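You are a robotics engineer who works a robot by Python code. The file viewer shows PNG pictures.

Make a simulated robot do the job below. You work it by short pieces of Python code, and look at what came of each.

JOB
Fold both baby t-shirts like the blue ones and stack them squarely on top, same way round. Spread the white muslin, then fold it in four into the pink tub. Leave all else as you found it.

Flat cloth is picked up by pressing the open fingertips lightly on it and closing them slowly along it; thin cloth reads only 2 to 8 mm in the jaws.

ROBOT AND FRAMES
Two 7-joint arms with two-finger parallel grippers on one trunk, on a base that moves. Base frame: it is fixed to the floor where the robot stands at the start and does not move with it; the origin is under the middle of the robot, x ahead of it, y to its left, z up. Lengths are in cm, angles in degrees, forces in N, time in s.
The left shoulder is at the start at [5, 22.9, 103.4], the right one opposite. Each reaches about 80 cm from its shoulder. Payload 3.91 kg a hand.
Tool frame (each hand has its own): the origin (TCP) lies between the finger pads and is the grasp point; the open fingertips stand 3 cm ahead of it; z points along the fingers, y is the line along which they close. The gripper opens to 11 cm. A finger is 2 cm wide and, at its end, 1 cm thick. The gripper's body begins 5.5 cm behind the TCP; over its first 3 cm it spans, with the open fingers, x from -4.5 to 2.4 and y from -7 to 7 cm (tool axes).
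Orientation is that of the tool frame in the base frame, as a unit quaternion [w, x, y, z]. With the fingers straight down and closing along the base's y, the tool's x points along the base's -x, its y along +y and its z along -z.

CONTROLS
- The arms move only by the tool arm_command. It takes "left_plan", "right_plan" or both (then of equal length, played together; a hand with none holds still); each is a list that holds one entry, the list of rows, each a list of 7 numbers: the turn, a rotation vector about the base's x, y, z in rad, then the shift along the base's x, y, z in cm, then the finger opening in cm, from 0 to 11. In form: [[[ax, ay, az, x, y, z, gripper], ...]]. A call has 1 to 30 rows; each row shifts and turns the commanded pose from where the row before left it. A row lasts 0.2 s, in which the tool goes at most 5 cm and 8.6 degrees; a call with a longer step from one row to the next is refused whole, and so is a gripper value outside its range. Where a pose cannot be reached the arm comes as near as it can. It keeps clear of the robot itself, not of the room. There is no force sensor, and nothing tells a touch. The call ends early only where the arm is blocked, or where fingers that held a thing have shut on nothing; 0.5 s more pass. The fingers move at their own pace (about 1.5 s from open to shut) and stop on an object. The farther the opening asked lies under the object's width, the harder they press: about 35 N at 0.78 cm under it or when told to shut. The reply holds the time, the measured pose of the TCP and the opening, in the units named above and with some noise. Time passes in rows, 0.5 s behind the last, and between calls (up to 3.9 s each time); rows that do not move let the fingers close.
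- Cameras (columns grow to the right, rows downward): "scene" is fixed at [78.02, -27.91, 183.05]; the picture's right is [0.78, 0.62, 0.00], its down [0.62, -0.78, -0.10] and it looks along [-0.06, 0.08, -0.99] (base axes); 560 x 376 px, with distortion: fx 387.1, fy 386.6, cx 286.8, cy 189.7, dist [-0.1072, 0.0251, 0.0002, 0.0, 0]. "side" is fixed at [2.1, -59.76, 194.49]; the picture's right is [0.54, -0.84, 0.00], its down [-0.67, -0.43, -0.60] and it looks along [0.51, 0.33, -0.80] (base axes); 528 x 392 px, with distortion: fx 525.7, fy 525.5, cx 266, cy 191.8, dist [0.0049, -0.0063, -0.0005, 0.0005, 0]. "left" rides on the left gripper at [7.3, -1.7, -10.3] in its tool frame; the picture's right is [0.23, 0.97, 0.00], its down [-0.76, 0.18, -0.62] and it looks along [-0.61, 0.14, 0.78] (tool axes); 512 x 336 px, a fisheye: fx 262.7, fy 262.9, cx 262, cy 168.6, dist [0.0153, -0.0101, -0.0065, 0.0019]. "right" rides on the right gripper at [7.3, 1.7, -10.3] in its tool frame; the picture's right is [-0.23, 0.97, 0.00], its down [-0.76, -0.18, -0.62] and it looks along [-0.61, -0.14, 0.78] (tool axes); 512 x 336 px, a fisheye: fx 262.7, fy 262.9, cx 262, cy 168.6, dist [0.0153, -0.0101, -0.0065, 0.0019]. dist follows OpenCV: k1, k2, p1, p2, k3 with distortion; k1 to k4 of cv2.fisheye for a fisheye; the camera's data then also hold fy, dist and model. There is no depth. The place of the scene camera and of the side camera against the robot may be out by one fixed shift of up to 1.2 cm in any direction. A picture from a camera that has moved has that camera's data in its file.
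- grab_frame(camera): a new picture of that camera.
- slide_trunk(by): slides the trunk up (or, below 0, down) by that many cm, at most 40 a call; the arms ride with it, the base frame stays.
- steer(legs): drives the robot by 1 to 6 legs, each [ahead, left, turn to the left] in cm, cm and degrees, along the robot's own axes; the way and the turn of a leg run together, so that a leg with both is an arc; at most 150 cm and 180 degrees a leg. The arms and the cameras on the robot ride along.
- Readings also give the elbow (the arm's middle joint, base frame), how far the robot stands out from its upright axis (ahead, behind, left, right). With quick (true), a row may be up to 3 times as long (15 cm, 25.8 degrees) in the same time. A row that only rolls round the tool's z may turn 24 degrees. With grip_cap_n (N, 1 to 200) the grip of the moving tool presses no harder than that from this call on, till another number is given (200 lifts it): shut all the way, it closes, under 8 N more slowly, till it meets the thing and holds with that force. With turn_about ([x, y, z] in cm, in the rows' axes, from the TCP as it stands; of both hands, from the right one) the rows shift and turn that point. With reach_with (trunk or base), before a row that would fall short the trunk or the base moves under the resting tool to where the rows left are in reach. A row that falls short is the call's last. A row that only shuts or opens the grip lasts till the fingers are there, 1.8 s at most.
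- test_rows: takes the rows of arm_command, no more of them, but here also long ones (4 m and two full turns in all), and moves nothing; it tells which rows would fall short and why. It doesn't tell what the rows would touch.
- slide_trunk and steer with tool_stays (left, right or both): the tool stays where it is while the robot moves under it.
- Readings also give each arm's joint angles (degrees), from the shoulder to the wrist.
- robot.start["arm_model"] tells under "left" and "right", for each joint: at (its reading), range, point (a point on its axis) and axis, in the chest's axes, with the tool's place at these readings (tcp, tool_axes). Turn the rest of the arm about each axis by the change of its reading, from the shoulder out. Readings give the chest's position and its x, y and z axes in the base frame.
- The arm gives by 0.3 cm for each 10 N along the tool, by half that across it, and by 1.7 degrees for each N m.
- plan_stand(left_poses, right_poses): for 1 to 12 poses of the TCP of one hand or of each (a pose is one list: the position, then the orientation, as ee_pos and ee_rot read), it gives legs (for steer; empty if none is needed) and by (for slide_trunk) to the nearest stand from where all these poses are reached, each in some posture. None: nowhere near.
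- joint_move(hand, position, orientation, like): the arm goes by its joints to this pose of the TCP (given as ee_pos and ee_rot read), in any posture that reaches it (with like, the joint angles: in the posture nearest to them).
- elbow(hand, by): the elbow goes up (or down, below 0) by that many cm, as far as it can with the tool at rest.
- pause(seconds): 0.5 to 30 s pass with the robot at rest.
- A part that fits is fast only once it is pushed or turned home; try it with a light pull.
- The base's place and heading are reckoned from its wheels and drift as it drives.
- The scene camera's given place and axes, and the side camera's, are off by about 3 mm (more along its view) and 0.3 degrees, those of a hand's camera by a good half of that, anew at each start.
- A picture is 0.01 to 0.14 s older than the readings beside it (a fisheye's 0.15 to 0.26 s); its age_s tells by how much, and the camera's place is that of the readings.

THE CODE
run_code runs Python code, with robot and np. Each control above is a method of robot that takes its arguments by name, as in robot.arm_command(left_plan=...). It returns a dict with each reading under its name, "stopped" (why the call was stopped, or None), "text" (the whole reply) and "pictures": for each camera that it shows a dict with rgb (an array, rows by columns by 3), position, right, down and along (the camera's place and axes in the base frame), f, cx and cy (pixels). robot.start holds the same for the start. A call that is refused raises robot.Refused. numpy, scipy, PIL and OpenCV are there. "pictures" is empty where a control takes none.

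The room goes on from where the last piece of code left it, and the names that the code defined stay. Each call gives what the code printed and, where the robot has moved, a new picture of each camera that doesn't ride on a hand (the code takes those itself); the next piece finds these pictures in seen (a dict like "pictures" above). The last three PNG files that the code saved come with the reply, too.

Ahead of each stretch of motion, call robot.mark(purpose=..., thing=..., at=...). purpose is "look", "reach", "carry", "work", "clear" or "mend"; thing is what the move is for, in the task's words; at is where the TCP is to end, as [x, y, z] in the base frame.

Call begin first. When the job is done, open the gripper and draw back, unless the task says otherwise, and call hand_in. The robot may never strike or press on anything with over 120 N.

Request:
begin()

```text
The code runs in /workdir/runs/start0.
clock: 0.0
left_ee_pos: [52.86, 13.77, 96.31]
left_ee_rot: [-0.003, -0.004, 1.0, -0.003]
left_finger_gap: 11.0
left_joint angles: [106.3, 27.4, -93.8, 77.1, 103.7, -96.8, 50.4]
left_elbow: [32.3, 35.39, 111.28]
right_ee_pos: [35.64, -21.58, 98.09]
right_ee_rot: [-0.002, 0.0, 1.0, -0.001]
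right_finger_gap: 11.0
right_joint angles: [119.2, 56.5, -96.1, 120.7, -66.6, 97.6, -115.0]
right_elbow: [21.5, -47.59, 112.38]
trunk travel left (down, up): [-25.4, 24.9]
robot x, y, heading: [0.25, -0.14, 0.0]
stands out: [58.0, 30.0, 42.0, 54.0]
chest position: [-0.01, 0.0, 103.41]
chest axes: [[1.0, 0.0, 0.0], [0.0, 1.0, 0.0], [0.0, 0.0, 1.0]]
at 0 s; pictures: scene, side
```

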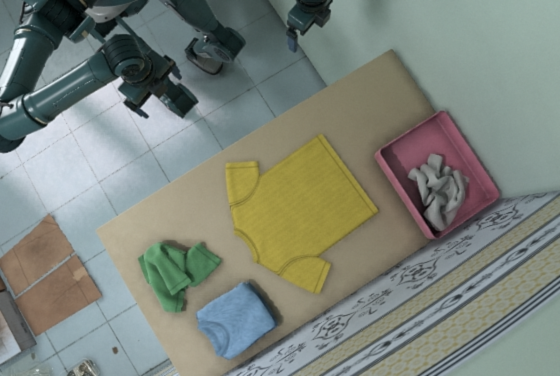

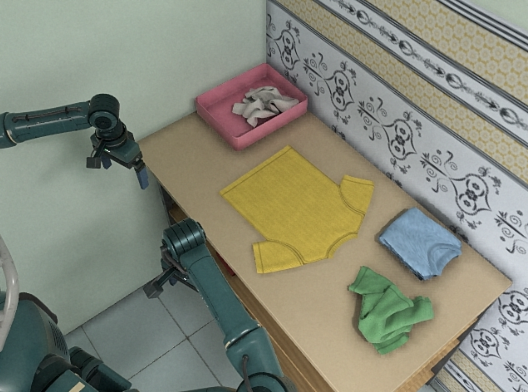

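```python
import cv2, json
from PIL import Image
st=robot.start
print([k for k in st.keys()])
for k,v in st['pictures'].items():
    print(k,{a:(b if a!='rgb' else b.shape) for a,b in v.items()})
print(st['arm_model'])
def save(img,name,s=2.5):
    im=cv2.resize(np.asarray(img),None,fx=s,fy=s,interpolation=cv2.INTER_CUBIC)
    Image.fromarray(im).save(name)
save(st['pictures']['scene']['rgb'],'scene.png',3)
save(st['pictures']['side']['rgb'],'side.png',3)
```

```text
['stopped', 'text', 'clock', 'left_ee_pos', 'left_ee_rot', 'left_finger_gap', 'left_joint angles', 'left_elbow', 'right_ee_pos', 'right_ee_rot', 'right_finger_gap', 'right_joint angles', 'right_elbow', 'trunk travel left (down, up)', 'robot x, y, heading', 'stands out', 'chest position', 'chest axes', 'pictures', 'arm_model']
scene {'position': array([ 78.02, -27.91, 183.05]), 'right': array([0.7831, 0.622 , 0.    ]), 'down': array([ 0.6186, -0.7789, -0.1034]), 'along': array([-0.0643,  0.081 , -0.9946]), 'f': 387.1, 'cx': 286.8, 'cy': 189.7, 'fy': 386.6, 'dist': array([-0.1072,  0.0251,  0.0002,  0.    ,  0.    ]), 'model': 'radial', 'age_s': 0.052, 'rgb': (376, 560, 3)}
right {'position': array([ 28.64, -19.98, 108.36]), 'right': array([ 0.2277,  0.9737, -0.0012]), 'down': array([ 0.763 , -0.1776,  0.6216]), 'along': array([ 0.6051, -0.1425, -0.7833]), 'f': 262.7, 'cx': 262.0, 'cy': 168.6, 'fy': 262.9, 'dist': array([ 0.0153, -0.0101, -0.0065,  0.0019]), 'model': 'fisheye', 'age_s': 0.215, 'rgb': (336, 512, 3)}
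left {'position': array([ 45.53,  12.04, 106.7 ]), 'right': array([-0.2343,  0.9722, -0.0037]), 'down': array([0.7627, 0.1862, 0.6194]), 'along': array([ 0.6029,  0.1424, -0.7851]), 'f': 262.7, 'cx': 262.0, 'cy': 168.6, 'fy': 262.9, 'dist': array([ 0.0153, -0.0101, -0.0065,  0.0019]), 'model': 'fisheye', 'age_s': 0.209, 'rgb': (336, 512, 3)}
side {'position': array([  2.1 , -59.76, 194.49]), 'right': array([ 0.5387, -0.8425,  0.    ]), 'down': array([-0.6713, -0.4292, -0.6043]), 'along': array([ 0.5091,  0.3255, -0.7968]), 'f': 525.7, 'cx': 266.0, 'cy': 191.8, 'fy': 525.5, 'dist': array([ 0.0049, -0.0063, -0.0005,  0.0005,  0.    ]), 'model': 'radial', 'age_s': 0.029, 'rgb': (392, 528, 3)}
{'left': {'at': [106.31, 27.4, -93.79, 77.06, 103.69, -96.8, 50.43], 'range': [[-66.0, 170.0], [-23.0, 147.0], [-147.0, 147.0], [2.0, 144.0], [-164.0, 164.0], [-115.0, 115.0], [-172.0, 172.0]], 'point': [[5.0, 16.46, 0.0], [5.0, 22.9, 0.0], [12.92, 27.18, 2.32], [32.33, 35.4, 7.86], [39.92, 29.39, 9.46], [52.94, 13.88, 11.9], [52.92, 13.85, 6.4]], 'axis': [[0.0, -1.0, 0.0], [-0.2808, 0.0, 0.9598], [-0.8521, -0.4603, -0.2492], [0.2509, 0.0587, -0.9662], [-0.6385, 0.7603, -0.1196], [-0.7663, -0.6425, 0.0068], [0.0045, 0.0053, 1.0]], 'slides': [False, False, False, False, False, False, False], 'tcp': [52.86, 13.78, -7.1], 'tool_axes': [[-1.0, -0.0071, 0.0045], [-0.0071, 1.0, -0.0053], [-0.0045, -0.0053, -1.0]]}, 'right': {'at': [119.22, 56.45, -96.07, 120.73, -66.64, 97.64, -114.98], 'range': [[-66.0, 170.0], [-23.0, 147.0], [-147.0, 147.0], [2.0, 144.0], [-164.0, 164.0], [-115.0, 115.0], [-172.0, 172.0]], 'point': [[5.0, -16.46, 0.0], [5.0, -22.9, 0.0], [9.49, -30.65, 2.51], [21.5, -47.64, 8.99], [27.15, -39.88, 11.02], [35.71, -21.56, 13.68], [35.7, -21.57, 8.18]], 'axis': [[0.0, -1.0,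 0.0], [0.4881, 0.0, -0.8728], [0.4823, -0.8334, 0.2697], [-0.4084, 0.0585, 0.9109], [0.4196, 0.8983, 0.1305], [-0.9061, 0.423, 0.0019], [-0.0027, -0.0014, -1.0]], 'slides': [False, False, False, False, False, False, False], 'tcp': [35.66, -21.59, -5.32], 'tool_axes': [[-1.0, 0.0007, 0.0027], [0.0007, 1.0, -0.0014], [-0.0027, -0.0014, -1.0]]}}
at 0 s; pictures: scene.png, side.png
```

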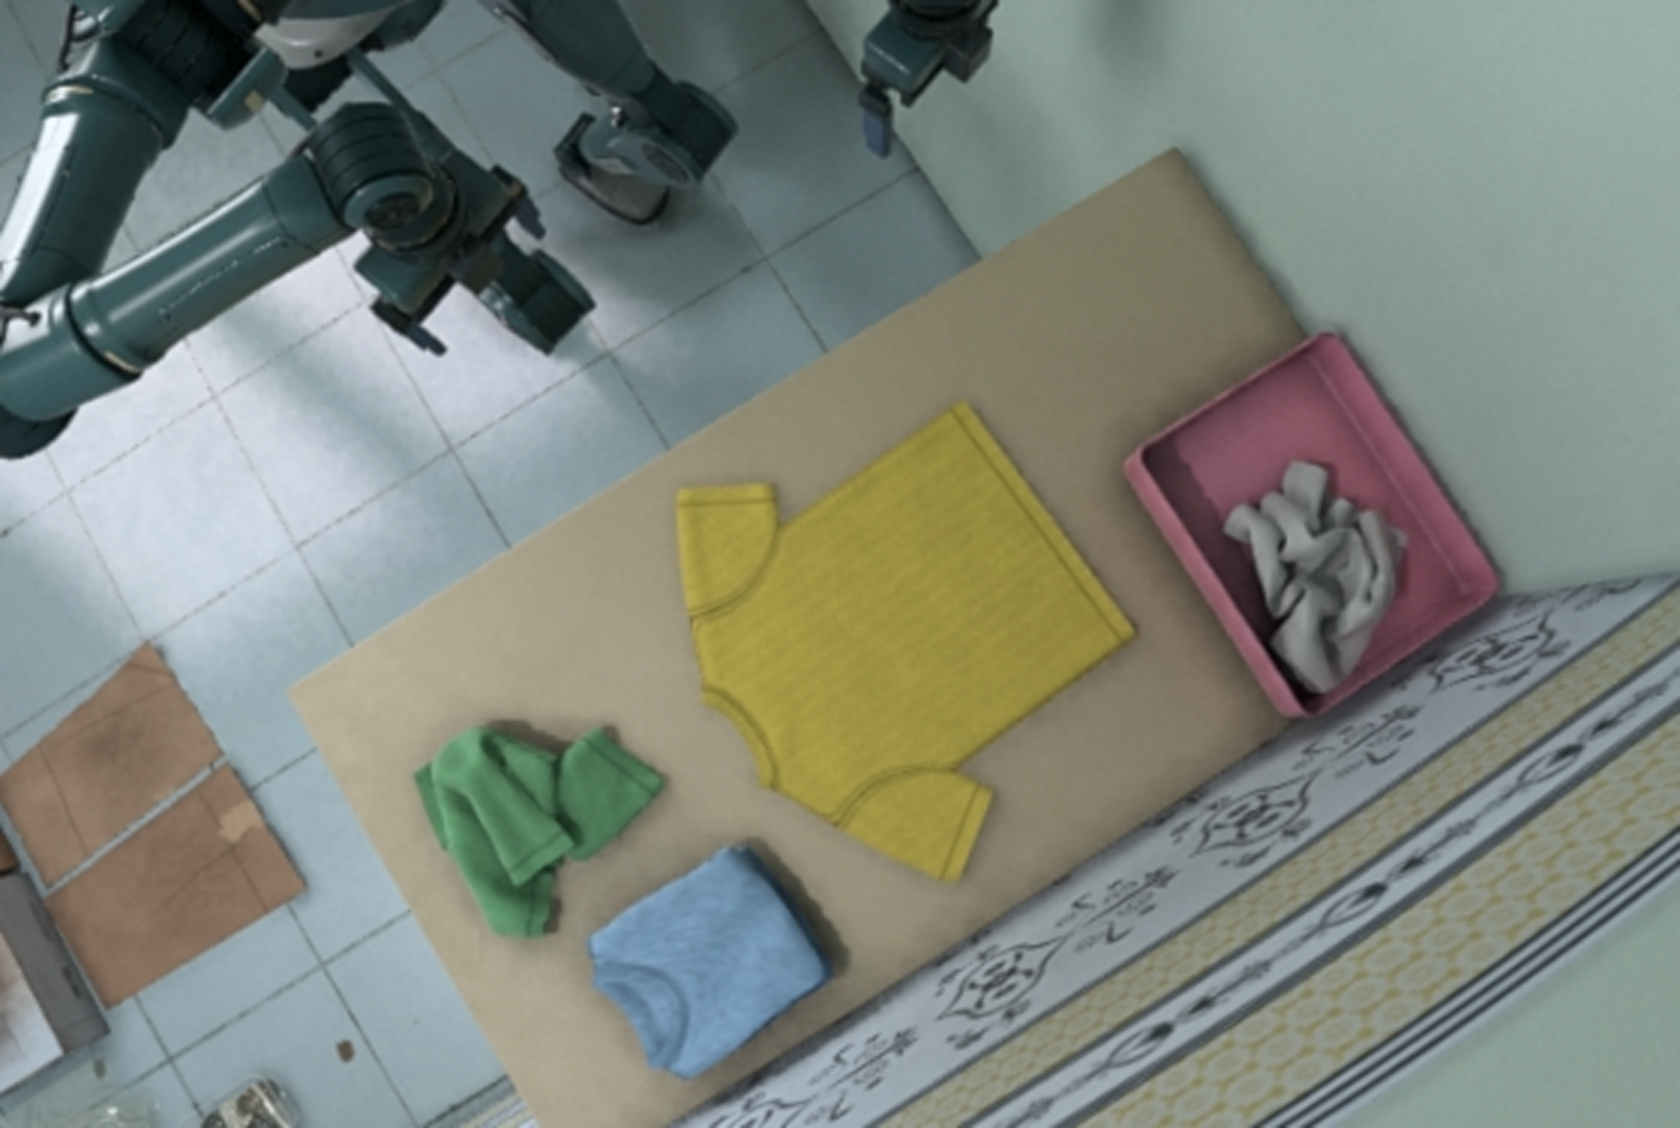

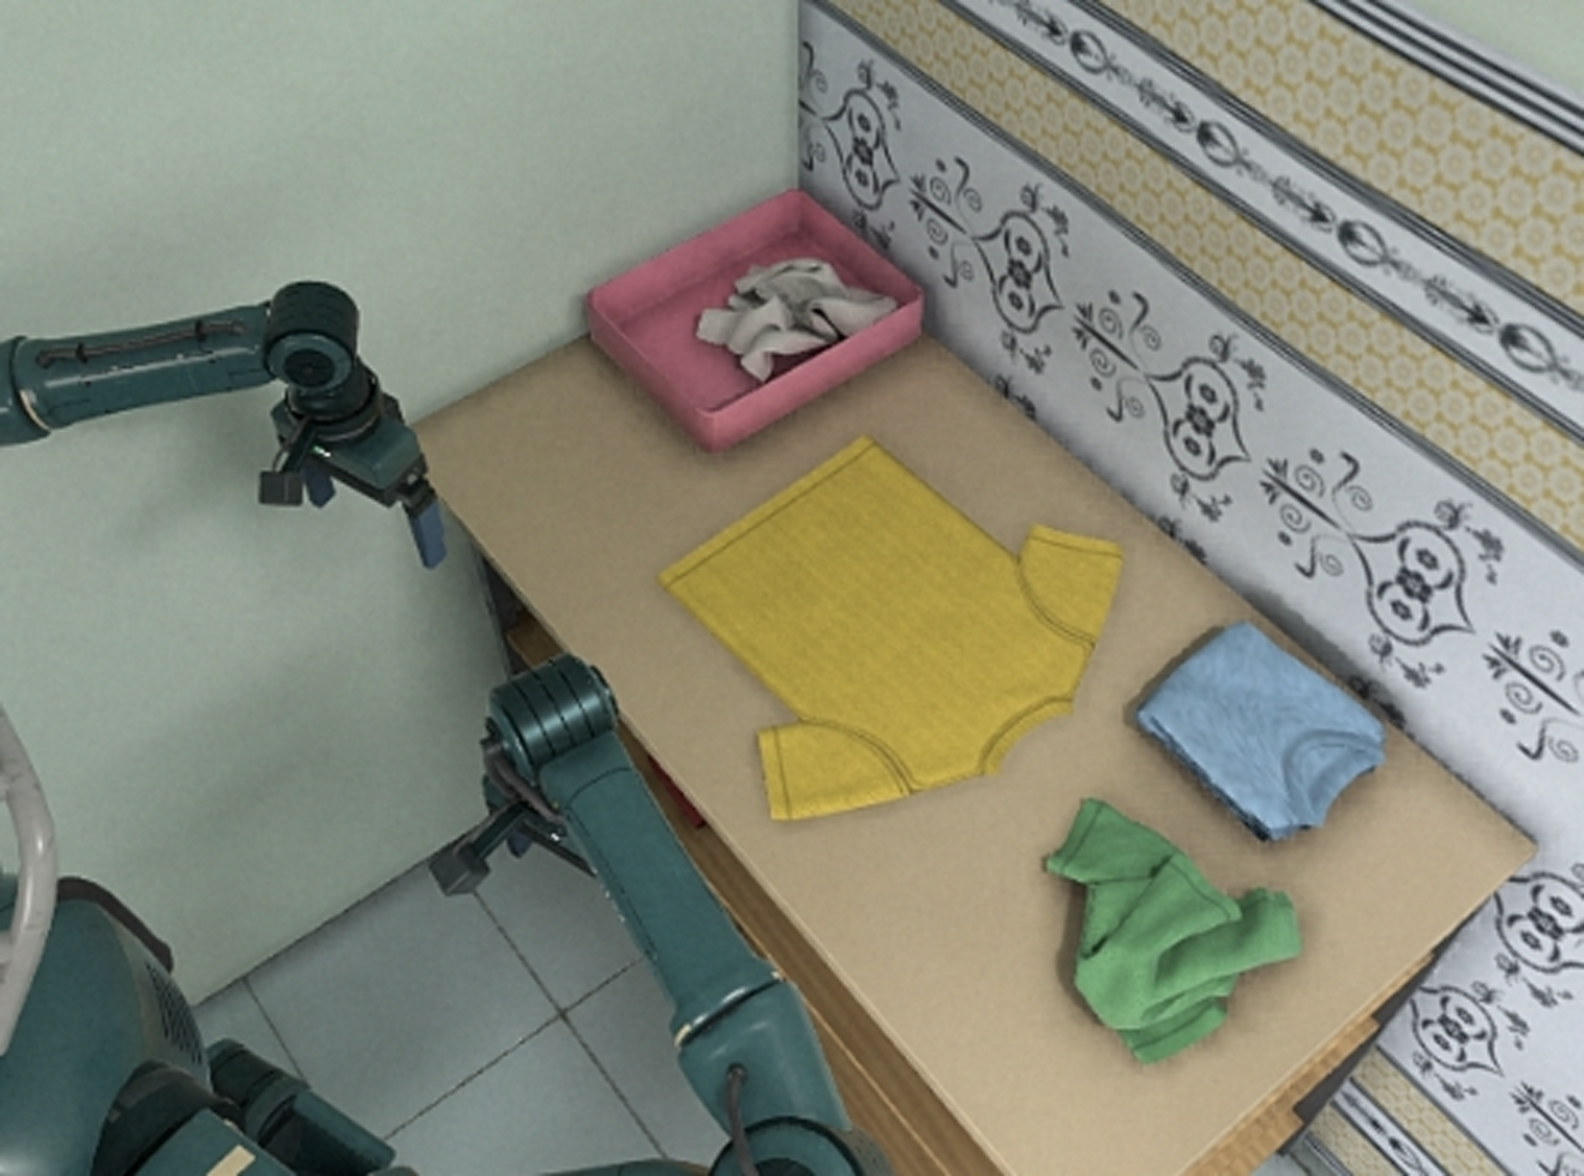

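```python
def Kd(c): return np.array([[c['f'],0,c['cx']],[0,c.get('fy',c['f']),c['cy']],[0,0,1.]]), np.array(c['dist'],float)
def Rm(c): return np.array([c['right'],c['down'],c['along']],float)
def ray(c,uv):
    K,d=Kd(c); p=np.array(uv,float).reshape(-1,1,2)
    if c['model']=='fisheye': n=cv2.fisheye.undistortPoints(p,K,d)
    else: n=cv2.undistortPoints(p,K,d)
    n=n.reshape(-1,2); v=np.c_[n,np.ones(len(n))]@Rm(c)
    return v/np.linalg.norm(v,axis=1,keepdims=True)
def onz(c,uv,z):
    v=ray(c,uv); o=np.array(c['position'],float); t=(z-o[2])/v[:,2]
    return o+v*t[:,None]
def proj(c,P):
    K,d=Kd(c); P=np.array(P,float).reshape(-1,3); Q=(P-np.array(c['position']))@Rm(c).T
    if c['model']=='fisheye':
        r=np.hypot(Q[:,0],Q[:,1]); th=np.arctan2(r,Q[:,2]); td=th*(1+d[0]*th**2+d[1]*th**4+d[2]*th**6+d[3]*th**8)
        s=td/np.maximum(r,1e-9); uv=np.c_[K[0,0]*Q[:,0]*s+K[0,2],K[1,1]*Q[:,1]*s+K[1,2]]
        uv[th>1.35]=-1e4
        return uv
    x=Q[:,0]/Q[:,2]; y=Q[:,1]/Q[:,2]; r2=x*x+y*y
    k=1+d[0]*r2+d[1]*r2**2+d[4]*r2**3
    xd=x*k+2*d[2]*x*y+d[3]*(r2+2*x*x); yd=y*k+d[2]*(r2+2*y*y)+2*d[3]*x*y
    return np.c_[K[0,0]*xd+K[0,2],K[1,1]*yd+K[1,2]]
def tri(obs):
    A=np.zeros((3,3)); b=np.zeros(3); L=[]
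    for c,uv in obs:
        v=ray(c,uv)[0]; o=np.array(c['position'],float); M=np.eye(3)-np.outer(v,v); A+=M; b+=M@o; L.append((M,o))
    p=np.linalg.solve(A,b); return p,[round(float(np.linalg.norm(M@(p-o))),2) for M,o in L]
S0=st['pictures']['scene']; D0=st['pictures']['side']
def u3(x,y): return ((x+.5)/3-.5,(y+.5)/3-.5)
pairs={'hem near':((966,402),(660,578)),'hem far':((1137,633),(867,436)),'sl near a':((678,490),(773,820)),'sl near b':((773,484),(759,730)),
'sl far a':((956,882),(1124,544)),'sl far b':((993,791),(1035,525)),'neck near':((701,697),(997,773)),'neck far':((768,789),(1073,712)),
'tub c1':((1125,463),(708,415)),'tub c2':((1333,332),(588,296)),'tub c3':((1502,585),(797,190)),'tub c4':((1293,717),(922,291)),
'blue':((745,847),(1138,712)),'blue2':((829,975),(1247,623)),'blue3':((684,1078),(1383,733)),'blue4':((588,945),(1270,835))}
for k,(a,b) in pairs.items():
    p,e=tri([(S0,u3(*a)),(D0,u3(*b))]); print(k,p.round(1),e)
save(st['pictures']['left']['rgb'],'l.png',2); save(st['pictures']['right']['rgb'],'r.png',2)
```

```text
hem near [69.2 -1.4 78.4] [0.23, 0.23]
hem far [94.4 -8.5 78.6] [0.16, 0.16]
sl near a [ 53.6 -24.2  78.7] [0.1, 0.1]
sl near b [ 60.1 -18.4  78.9] [0.16, 0.16]
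sl far a [ 95.1 -36.   79.3] [0.12, 0.12]
sl far b [ 92.8 -27.8  79.1] [0.24, 0.24]
neck near [ 67.3 -37.5  79. ] [0.25, 0.25]
neck far [ 77.  -40.1  77.8] [0.09, 0.09]
tub c1 [83.5  1.9 85.1] [0.48, 0.48]
tub c2 [91.4 23.1 83.8] [0.24, 0.24]
tub c3 [117.   14.3  83.7] [0.26, 0.26]
tub c4 [107.7  -7.   86.6] [0.25, 0.25]
blue [ 78.6 -45.1  79.9] [0.12, 0.12]
blue2 [ 91.3 -49.2  81.1] [0.35, 0.35]
blue3 [ 86.9 -63.6  81.3] [0.02, 0.02]
blue4 [ 73.1 -59.6  81.2] [0.38, 0.38]
at 0 s; pictures: l.png, r.png
```

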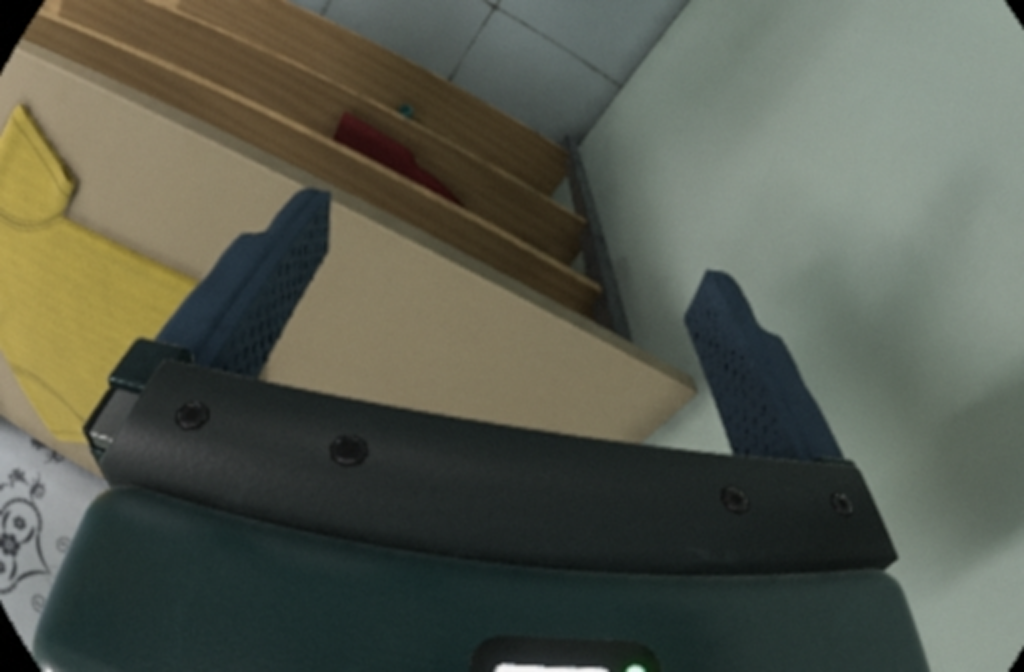

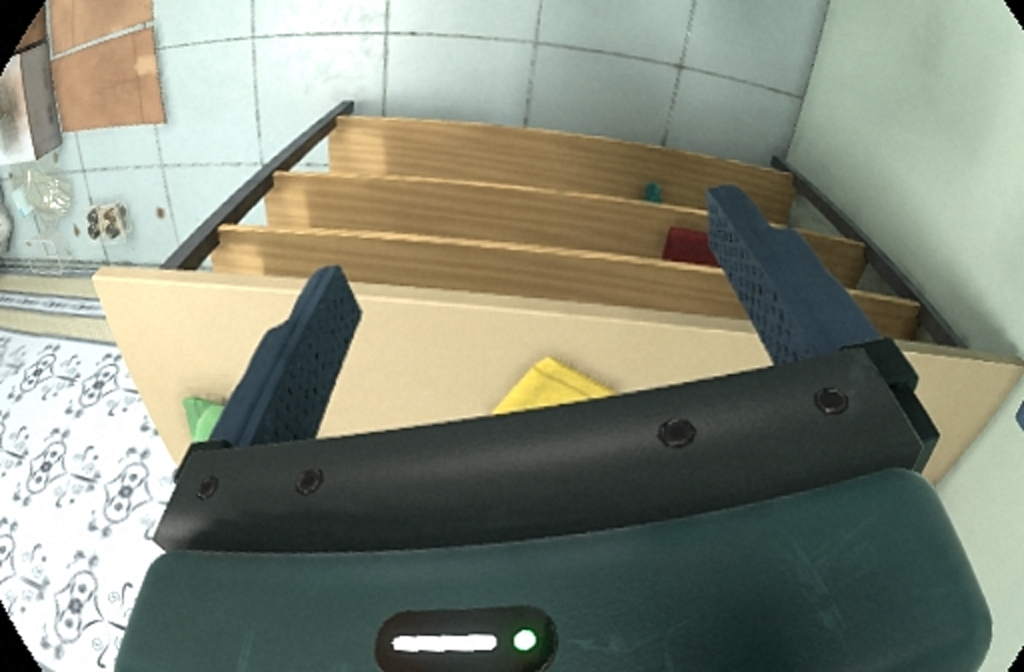

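```python
ZT=78.5
for k,uv in {'near right':(290,690),'near left':(1175,147),'left edge':(1305,335),'right edge':(540,1127)}.items(): print(k,onz(S0,u3(*uv),ZT).round(1))
for k,uv in {'far right':(1536,847),'near1':(415,425),'near2':(1010,1176),'far1':(925,335),'right':(1175,1176)}.items(): print(k,onz(D0,u3(*uv),ZT).round(1))
a=onz(S0,u3(290,690),ZT)[0]; b=onz(S0,u3(1175,147),ZT)[0]; print(np.degrees(np.arctan2(*(b-a)[1::-1])), np.linalg.norm(b-a))
```

```text
near right [[ 37.  -60.8  78.5]]
near left [[69.4 31.5 78.5]]
left edge [[90.2 24.1 78.5]]
right edge [[ 79.9 -76.2  78.5]]
far right [[ 85.2 -78.   78.5]]
near1 [[71.6 30.  78.5]]
near2 [[ 38.9 -54.1  78.5]]
far1 [[109.9  -6.4  78.5]]
right [[ 45.3 -64.1  78.5]]
70.65724229734883 97.81346130731478
at 0 s; pictures: none, as the robot has not moved
```

```python
TH=np.radians(-19.4); EA=np.array([np.cos(TH),np.sin(TH),0]); EL=np.array([-np.sin(TH),np.cos(TH),0]); O=np.array([37.0,-60.8,0])
def T2B(a,l,z=ZT): return O+a*EA+l*EL+np.array([0,0,z])
def B2T(p):
    p=np.array(p,float); q=p-O; return np.stack([q@EA,q@EL,p[...,2]],-1)
def ortho(c,ar=(-5,56),lr=(-4,102),z=None,s=14,grid=5,name=None,marks=()):
    z=ZT if z is None else z
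    H=int((ar[1]-ar[0])*s); W=int((lr[1]-lr[0])*s)
    A=ar[1]-(np.arange(H)+.5)/s; L=lr[1]-(np.arange(W)+.5)/s
    LL,AA=np.meshgrid(L,A); P=O+AA[...,None]*EA+LL[...,None]*EL+np.array([0,0,z])
    uv=proj(c,P.reshape(-1,3)).reshape(H,W,2).astype(np.float32)
    im=cv2.remap(np.asarray(c['rgb']),uv[...,0],uv[...,1],cv2.INTER_CUBIC)
    if grid:
        ov=im.copy()
        for a in range(int(np.ceil(ar[0]/grid))*grid,int(ar[1])+1,grid):
            y=int((ar[1]-a)*s); cv2.line(ov,(0,y),(W,y),(255,255,255),1)
        for l in range(int(np.ceil(lr[0]/grid))*grid,int(lr[1])+1,grid):
            x=int((lr[1]-l)*s); cv2.line(ov,(x,0),(x,H),(255,255,255),1)
        im=cv2.addWeighted(im,.75,ov,.25,0)
        for a in range(int(np.ceil(ar[0]/grid))*grid,int(ar[1])+1,grid):
            cv2.putText(im,str(a),(2,int((ar[1]-a)*s)+4),0,.45,(255,0,0),1,cv2.LINE_AA)
        for l in range(int(np.ceil(lr[0]/grid))*grid,int(lr[1])+1,grid):
            cv2.putText(im,str(l),(int((lr[1]-l)*s)-8,14),0,.45,(255,0,0),1,cv2.LINE_AA)
    for m in marks: cv2.circle(im,(int((lr[1]-m[1])*s),int((ar[1]-m[0])*s)),4,(255,0,0),-1)
    if name: Image.fromarray(im).save(name)
    return im
ortho(S0,name='o1.png'); ortho(D0,name='o2.png')
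for k,(a,b) in pairs.items():
    p,e=tri([(S0,u3(*a)),(D0,u3(*b))]); print(k,B2T(p).round(1))
print(B2T([0,0,0]))
```

```text
hem near [10.6 66.7 78.4]
hem far [36.8 68.4 78.6]
sl near a [ 3.5 40.1 78.7]
sl near b [ 7.7 47.7 78.9]
sl far a [46.6 42.6 79.3]
sl far b [41.7 49.6 79.1]
neck near [20.8 32.  79. ]
neck far [30.8 32.8 77.8]
tub c1 [23.1 74.6 85.1]
tub c2 [23.5 97.2 83.8]
tub c3 [50.5 97.4 83.7]
tub c4 [48.8 74.2 86.6]
blue [34.  28.6 79.9]
blue2 [47.3 29.  81.1]
blue3 [47.9 13.9 81.3]
blue4 [33.6 13.1 81.2]
[-55.09463516  45.05797572   0.        ]
at 0 s; pictures: o1.png, o2.png
```

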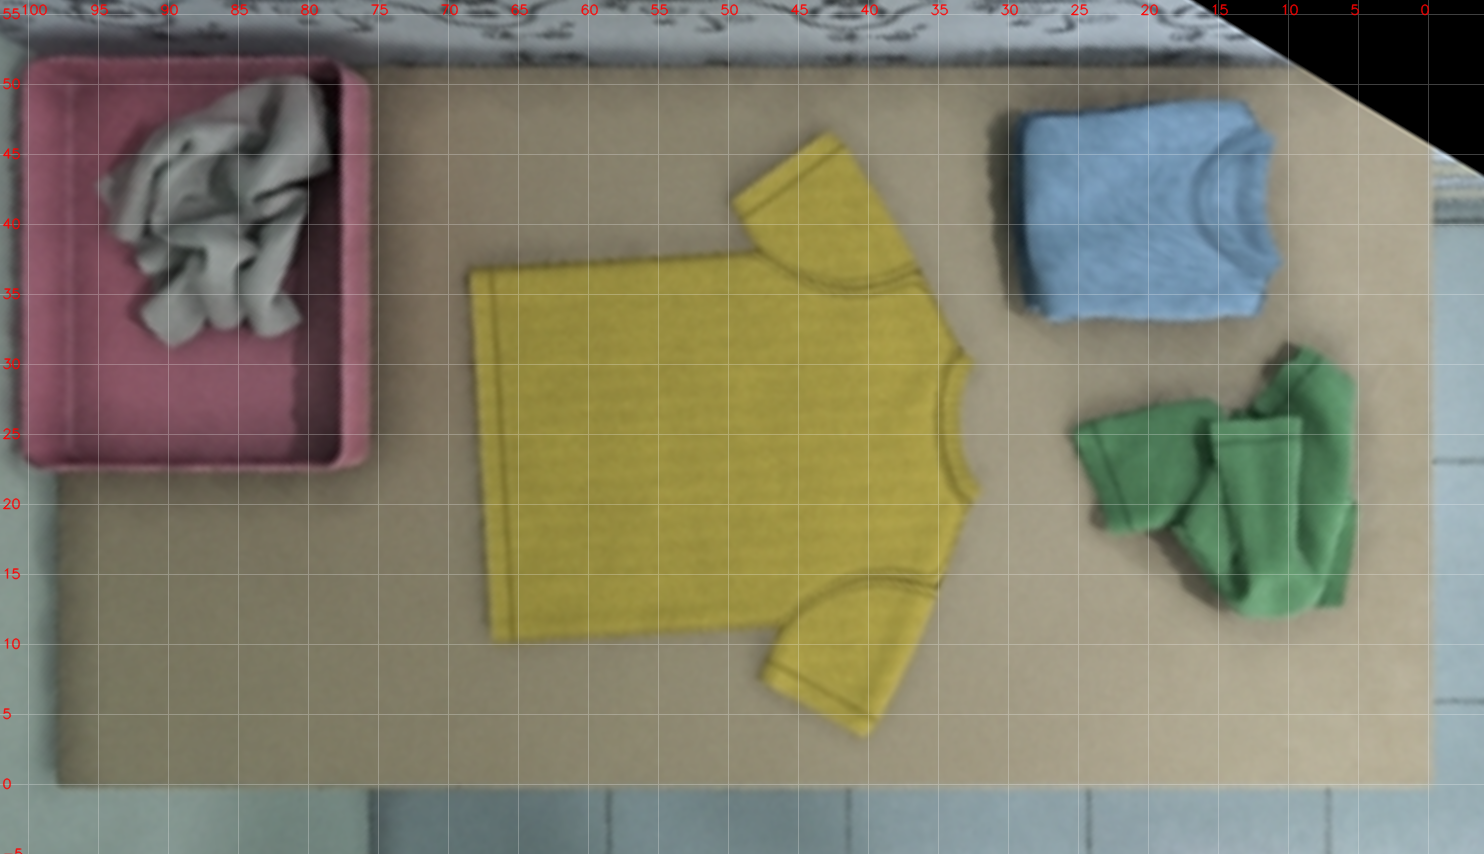

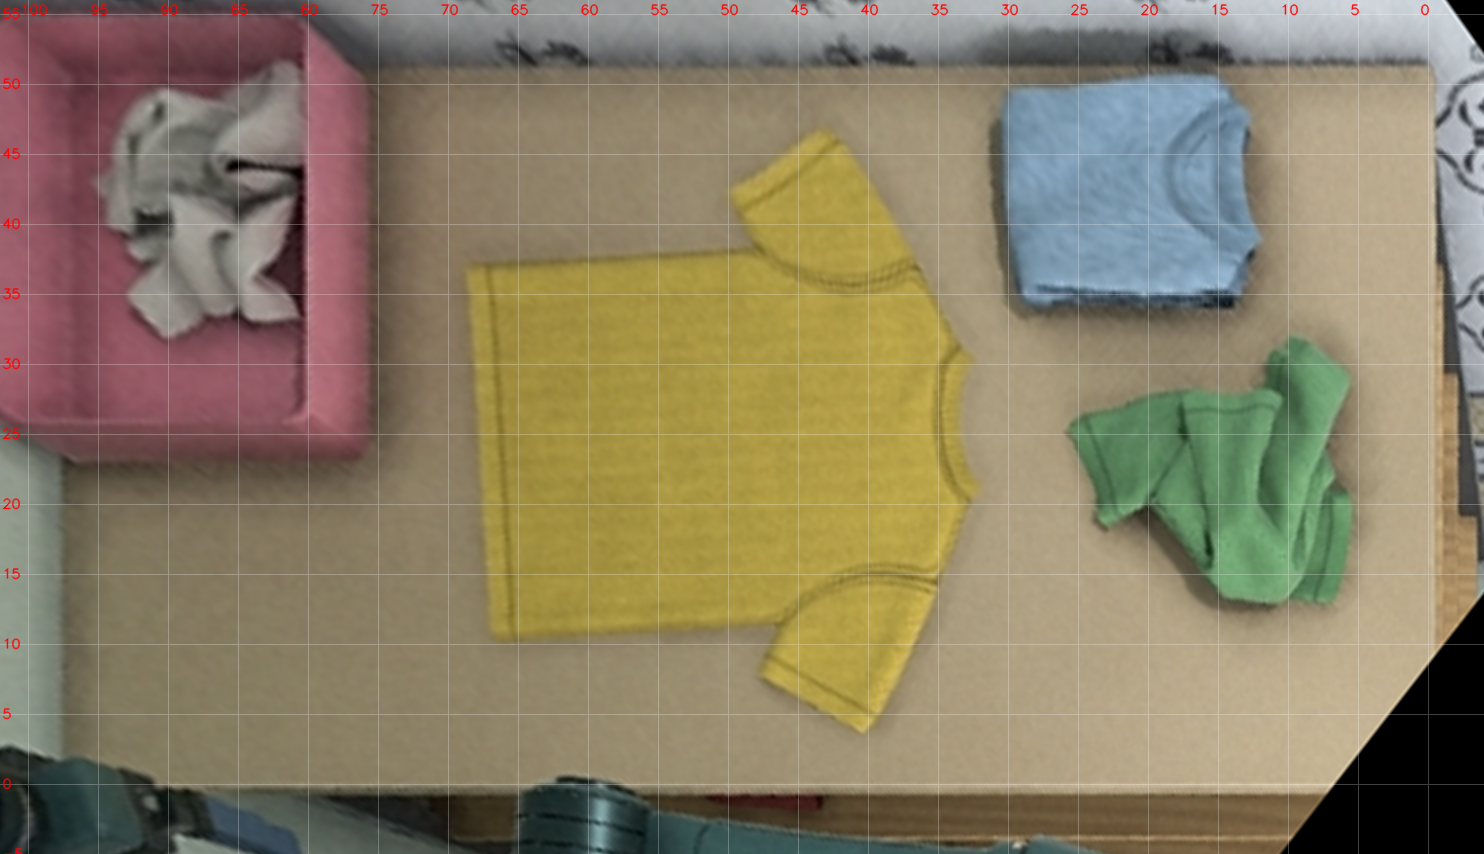

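```python
L0=st['pictures']['left']; R0=st['pictures']['right']
def u2(x,y): return ((x+.5)/2-.5,(y+.5)/2-.5)
p,e=tri([(L0,u2(20,104)),(R0,u2(548,357))]); print('sleeve corner by hands',B2T(p).round(2),e)
p,e=tri([(L0,u2(696,390)),(R0,u2(1023,363))]); print('table corner by hands',B2T(p).round(2),e)
print('R corner',B2T(onz(R0,u2(94,278),ZT)).round(1), 'L sleeve', B2T(onz(L0,[u2(20,104),u2(76,187),u2(696,390)],ZT)).round(1), B2T(onz(R0,[u2(548,357)],ZT)).round(1))
print('leg feet',B2T(onz(R0,[u2(350,102),u2(775,158)],0)).round(1), B2T(onz(L0,u2(570,138),0)).round(1))
for z in (0,5,10,20): print(z,'wheel',onz(S0,[u3(650,222),u3(560,160),u3(735,125),u3(690,185),u3(550,352),u3(594,305)],z).round(1).tolist())
def crop(c,x0,y0,x1,y1,s,name):
    im=cv2.resize(np.asarray(c['rgb'])[y0:y1,x0:x1],None,fx=s,fy=s,interpolation=cv2.INTER_CUBIC); Image.fromarray(im).save(name); return im
# average a number of frames for less grain
def avg(cam,n=6):
    fr=[robot.grab_frame(camera=cam)['pictures'][cam] for i in range(n)]
    c=dict(fr[-1]); c['rgb']=np.mean([f['rgb'] for f in fr],0).astype(np.uint8); return c
Sa=avg('scene'); Da=avg('side')
crop(Sa,125,225,295,370,8,'c1.png'); crop(Da,335,195,475,365,8,'c2.png')
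from scipy.spatial.transform import Rotation as Rot
def q_of(R): x,y,z,w=Rot.from_matrix(R).as_quat(); return [float(w),float(x),float(y),float(z)]
def R_of(q): return Rot.from_quat([q[1],q[2],q[3],q[0]]).as_matrix()
RD=np.diag([-1.,1,-1])
Rt=Rot.from_euler('z',TH).as_matrix()@RD
for a in (25,30,35,40,45):
    r=robot.plan_stand(left_poses=[list(T2B(a,66,81.5))+q_of(Rt)],right_poses=[list(T2B(a,42,81.5))+q_of(Rt)])
    print(a,r['text'])
```

```text
sleeve corner by hands [ 4.75 40.34 77.7 ] [0.25, 0.25]
table corner by hands [  1.57 100.32  75.41] [0.16, 0.16]
R corner [[-0.3  1.2 78.5]] L sleeve [[ 4.5 41.  78.5]
 [ 8.7 48.7 78.5]
 [-0.3 97.4 78.5]] [[ 3.8 40.2 78.5]]
leg feet [[ 5.3  1.6  0. ]
 [ 6.  95.8  0. ]] [[ 5.5 96.3  0. ]]
0 wheel [[2.6, 10.7, 0.0], [-16.7, 9.8, 0.0], [2.7, 32.8, 0.0], [3.7, 19.8, 0.0], [4.0, -16.6, 0.0], [4.5, -6.0, 0.0]]
5 wheel [[4.6, 9.7, 5.0], [-14.1, 8.8, 5.0], [4.8, 31.1, 5.0], [5.7, 18.5, 5.0], [6.0, -16.9, 5.0], [6.5, -6.6, 5.0]]
10 wheel [[6.7, 8.6, 10.0], [-11.5, 7.8, 10.0], [6.8, 29.4, 10.0], [7.7, 17.2, 10.0], [8.0, -17.2, 10.0], [8.5, -7.2, 10.0]]
20 wheel [[10.8, 6.5, 20.0], [-6.3, 5.7, 20.0], [10.9, 26.1, 20.0], [11.8, 14.6, 20.0], [12.1, -17.8, 20.0], [12.6, -8.4, 20.0]]
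25 legs: [[30.0, 0.0, 0.0], [0.0, 0.0, -15.0]]
by: 0.0
30 legs: [[30.0, 0.0, 0.0], [0.0, 0.0, -15.0]]
by: 0.0
35 legs: None
by: None
40 legs: None
by: None
45 legs: None
by: None
at 0 s; pictures: scene, side, c1.png, c2.png
```

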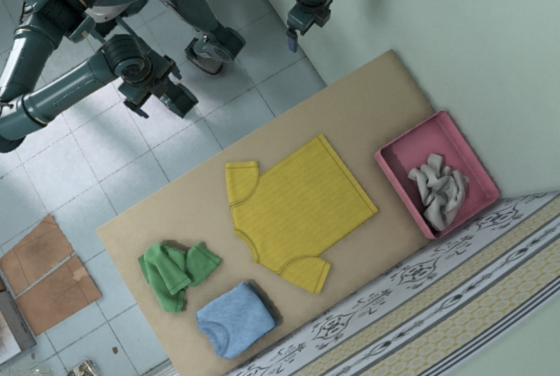

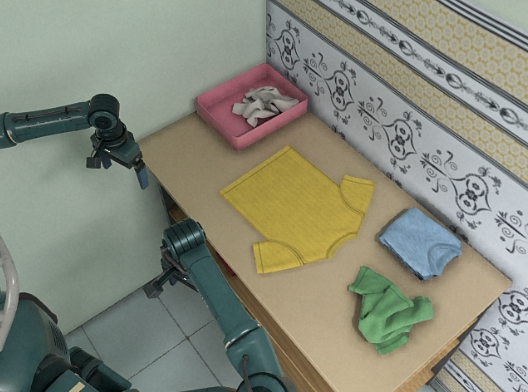

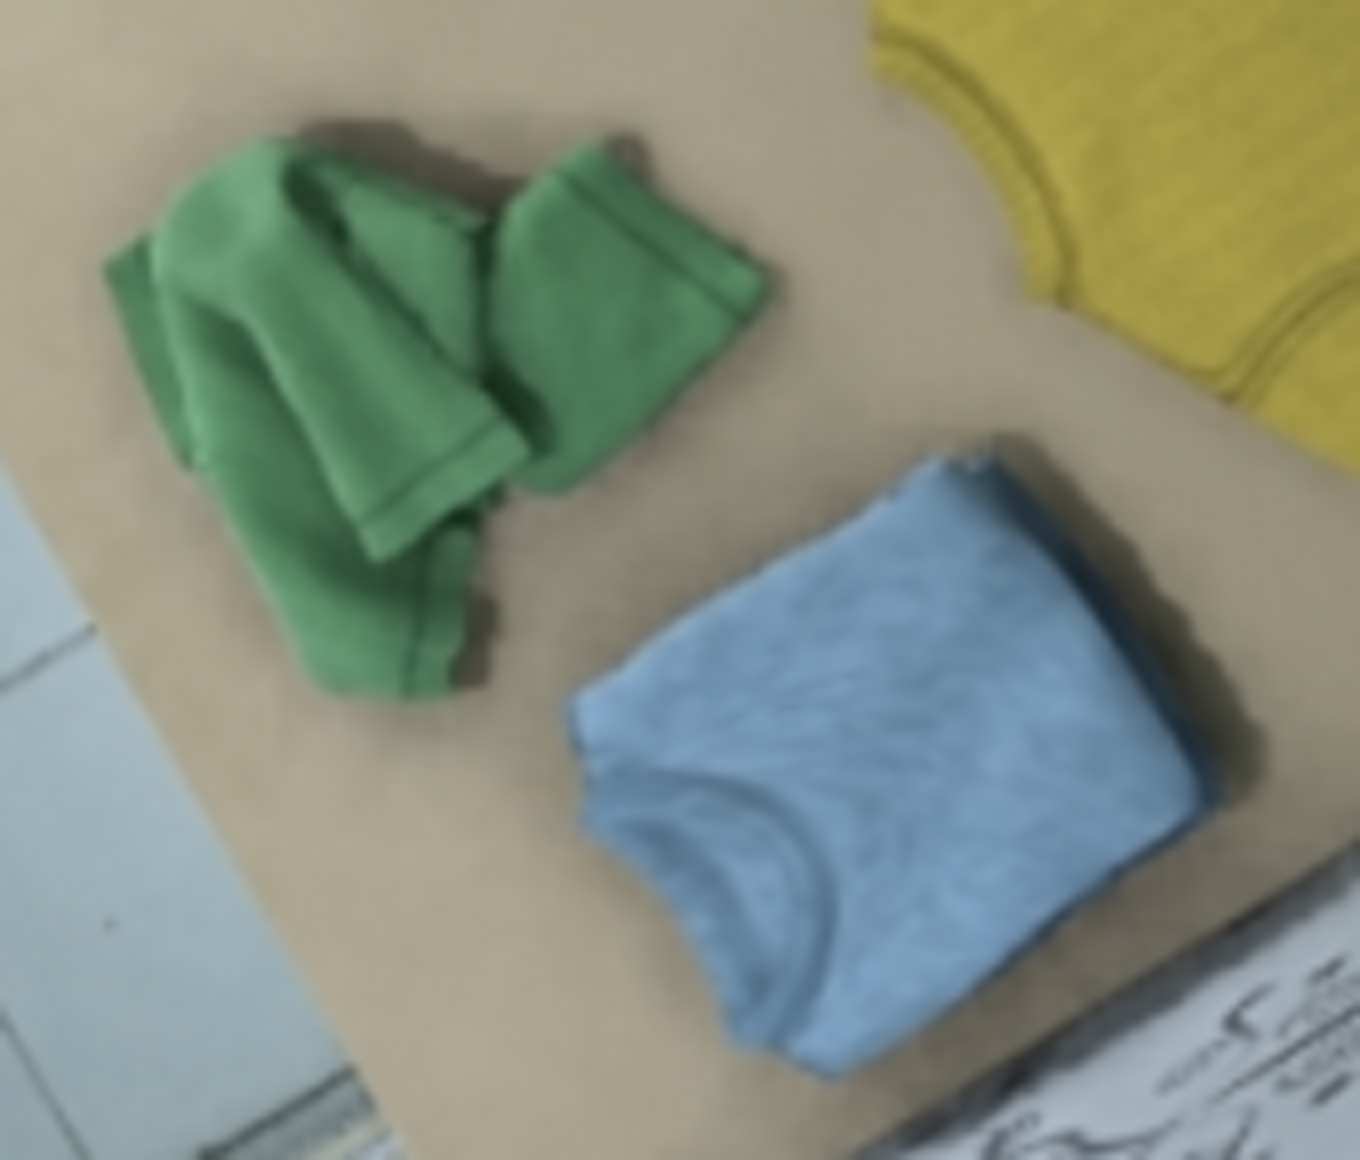

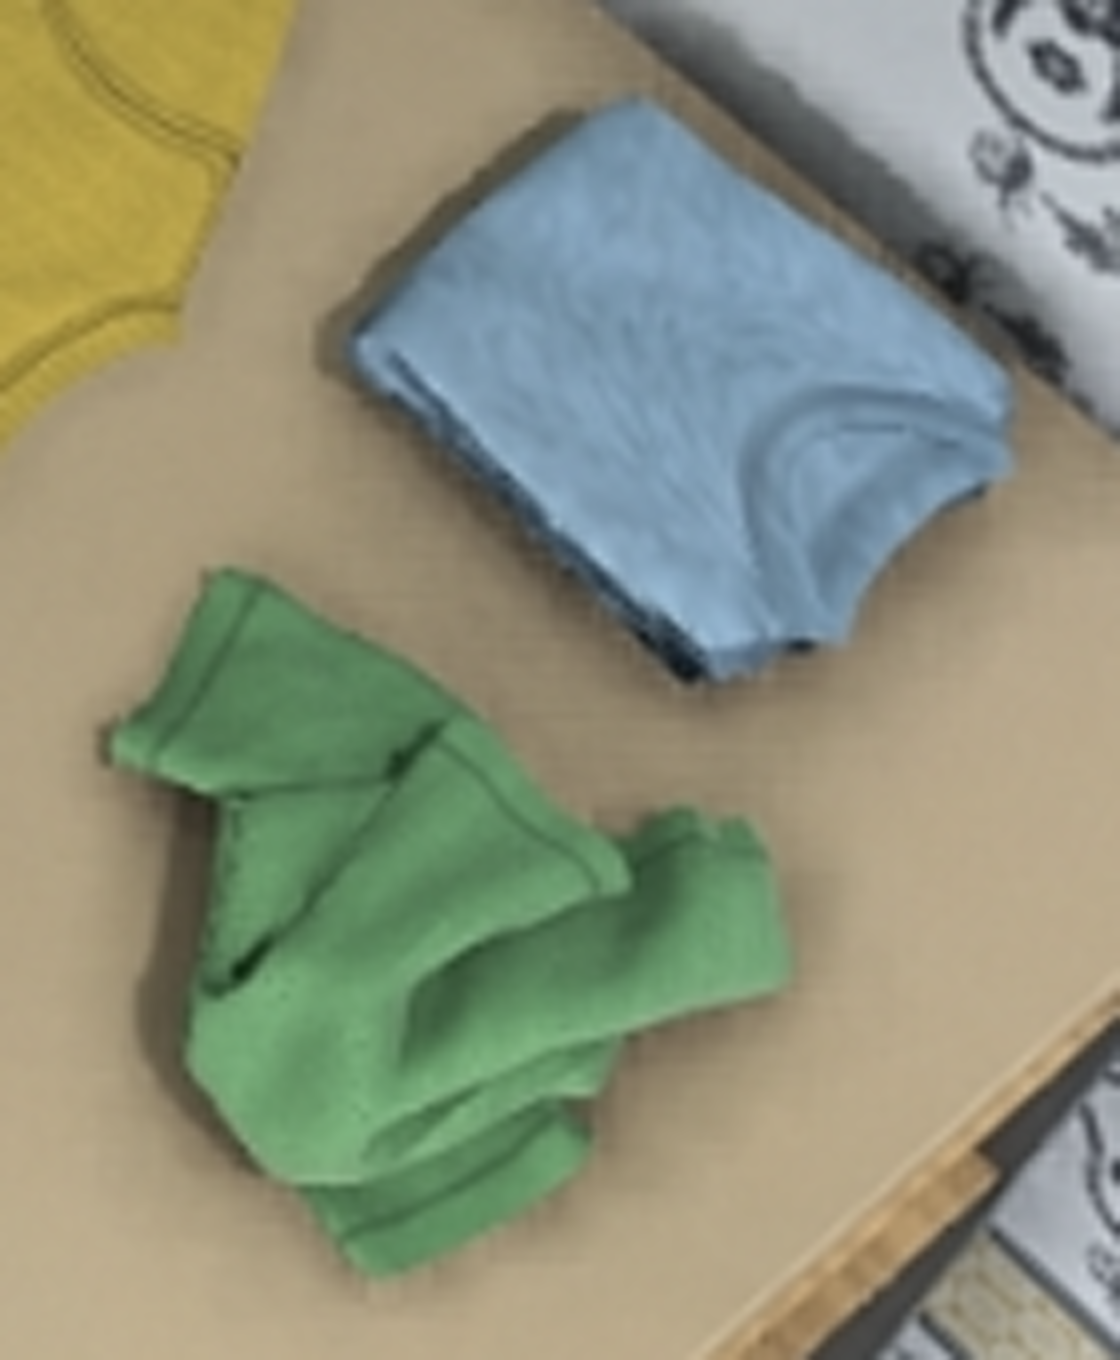

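```python
def gam(im,g=0.6): return (255*(np.asarray(im)/255.)**g).astype(np.uint8)
c=dict(Sa); c['rgb']=gam(Sa['rgb']); im=crop(c,0,0,280,160,5,'c1.png')
im=im.copy()
for z,col in ((0,(255,0,0)),(78,(255,255,0))):
    for x in range(-10,41,10):
        for y in range(-30,31,10):
            uv=proj(Sa,[x,y,z])[0]; p=((uv+.5)*5-.5).astype(int); cv2.circle(im,tuple(map(int,p)),3,col,-1); cv2.putText(im,f'{x},{y}',tuple(map(int,p)),0,.4,col,1)
Image.fromarray(im).save('c1.png')
c=dict(Da); c['rgb']=gam(Da['rgb']); im=crop(c,0,200,280,392,5,'c2.png').copy()
for z,col in ((0,(255,0,0)),(78,(255,255,0))):
    for x in range(-10,41,10):
        for y in range(-30,31,10):
            uv=proj(Da,[x,y,z])[0]-[0,200]; p=((uv+.5)*5-.5).astype(int); cv2.circle(im,tuple(map(int,p)),3,col,-1); cv2.putText(im,f'{x},{y}',tuple(map(int,p)),0,.4,col,1)
Image.fromarray(im).save('c2.png')
for a in (28,30,31,32,33,34,35):
  for l in (45,):
    r=robot.plan_stand(left_poses=[list(T2B(a,l+22,81.5))+q_of(Rt)],right_poses=[list(T2B(a,l-22,81.5))+q_of(Rt)])
    print(a,r['text'].replace('\n',' '))
```

```text
28 legs: [[30.0, 0.0, 0.0], [0.0, 0.0, -15.0]] by: 0.0
30 legs: [[30.0, 0.0, 0.0], [0.0, 0.0, -15.0]] by: 0.0
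31 legs: [[30.0, 0.0, 0.0], [0.0, 0.0, -15.0]] by: 0.0
32 legs: [[30.0, 0.0, 0.0], [0.0, 0.0, -15.0]] by: 0.0
33 legs: [[30.0, 0.0, 0.0], [0.0, 0.0, -15.0]] by: 0.0
34 legs: None by: None
35 legs: None by: None
at 0 s; pictures: scene, side, c1.png, c2.png
```

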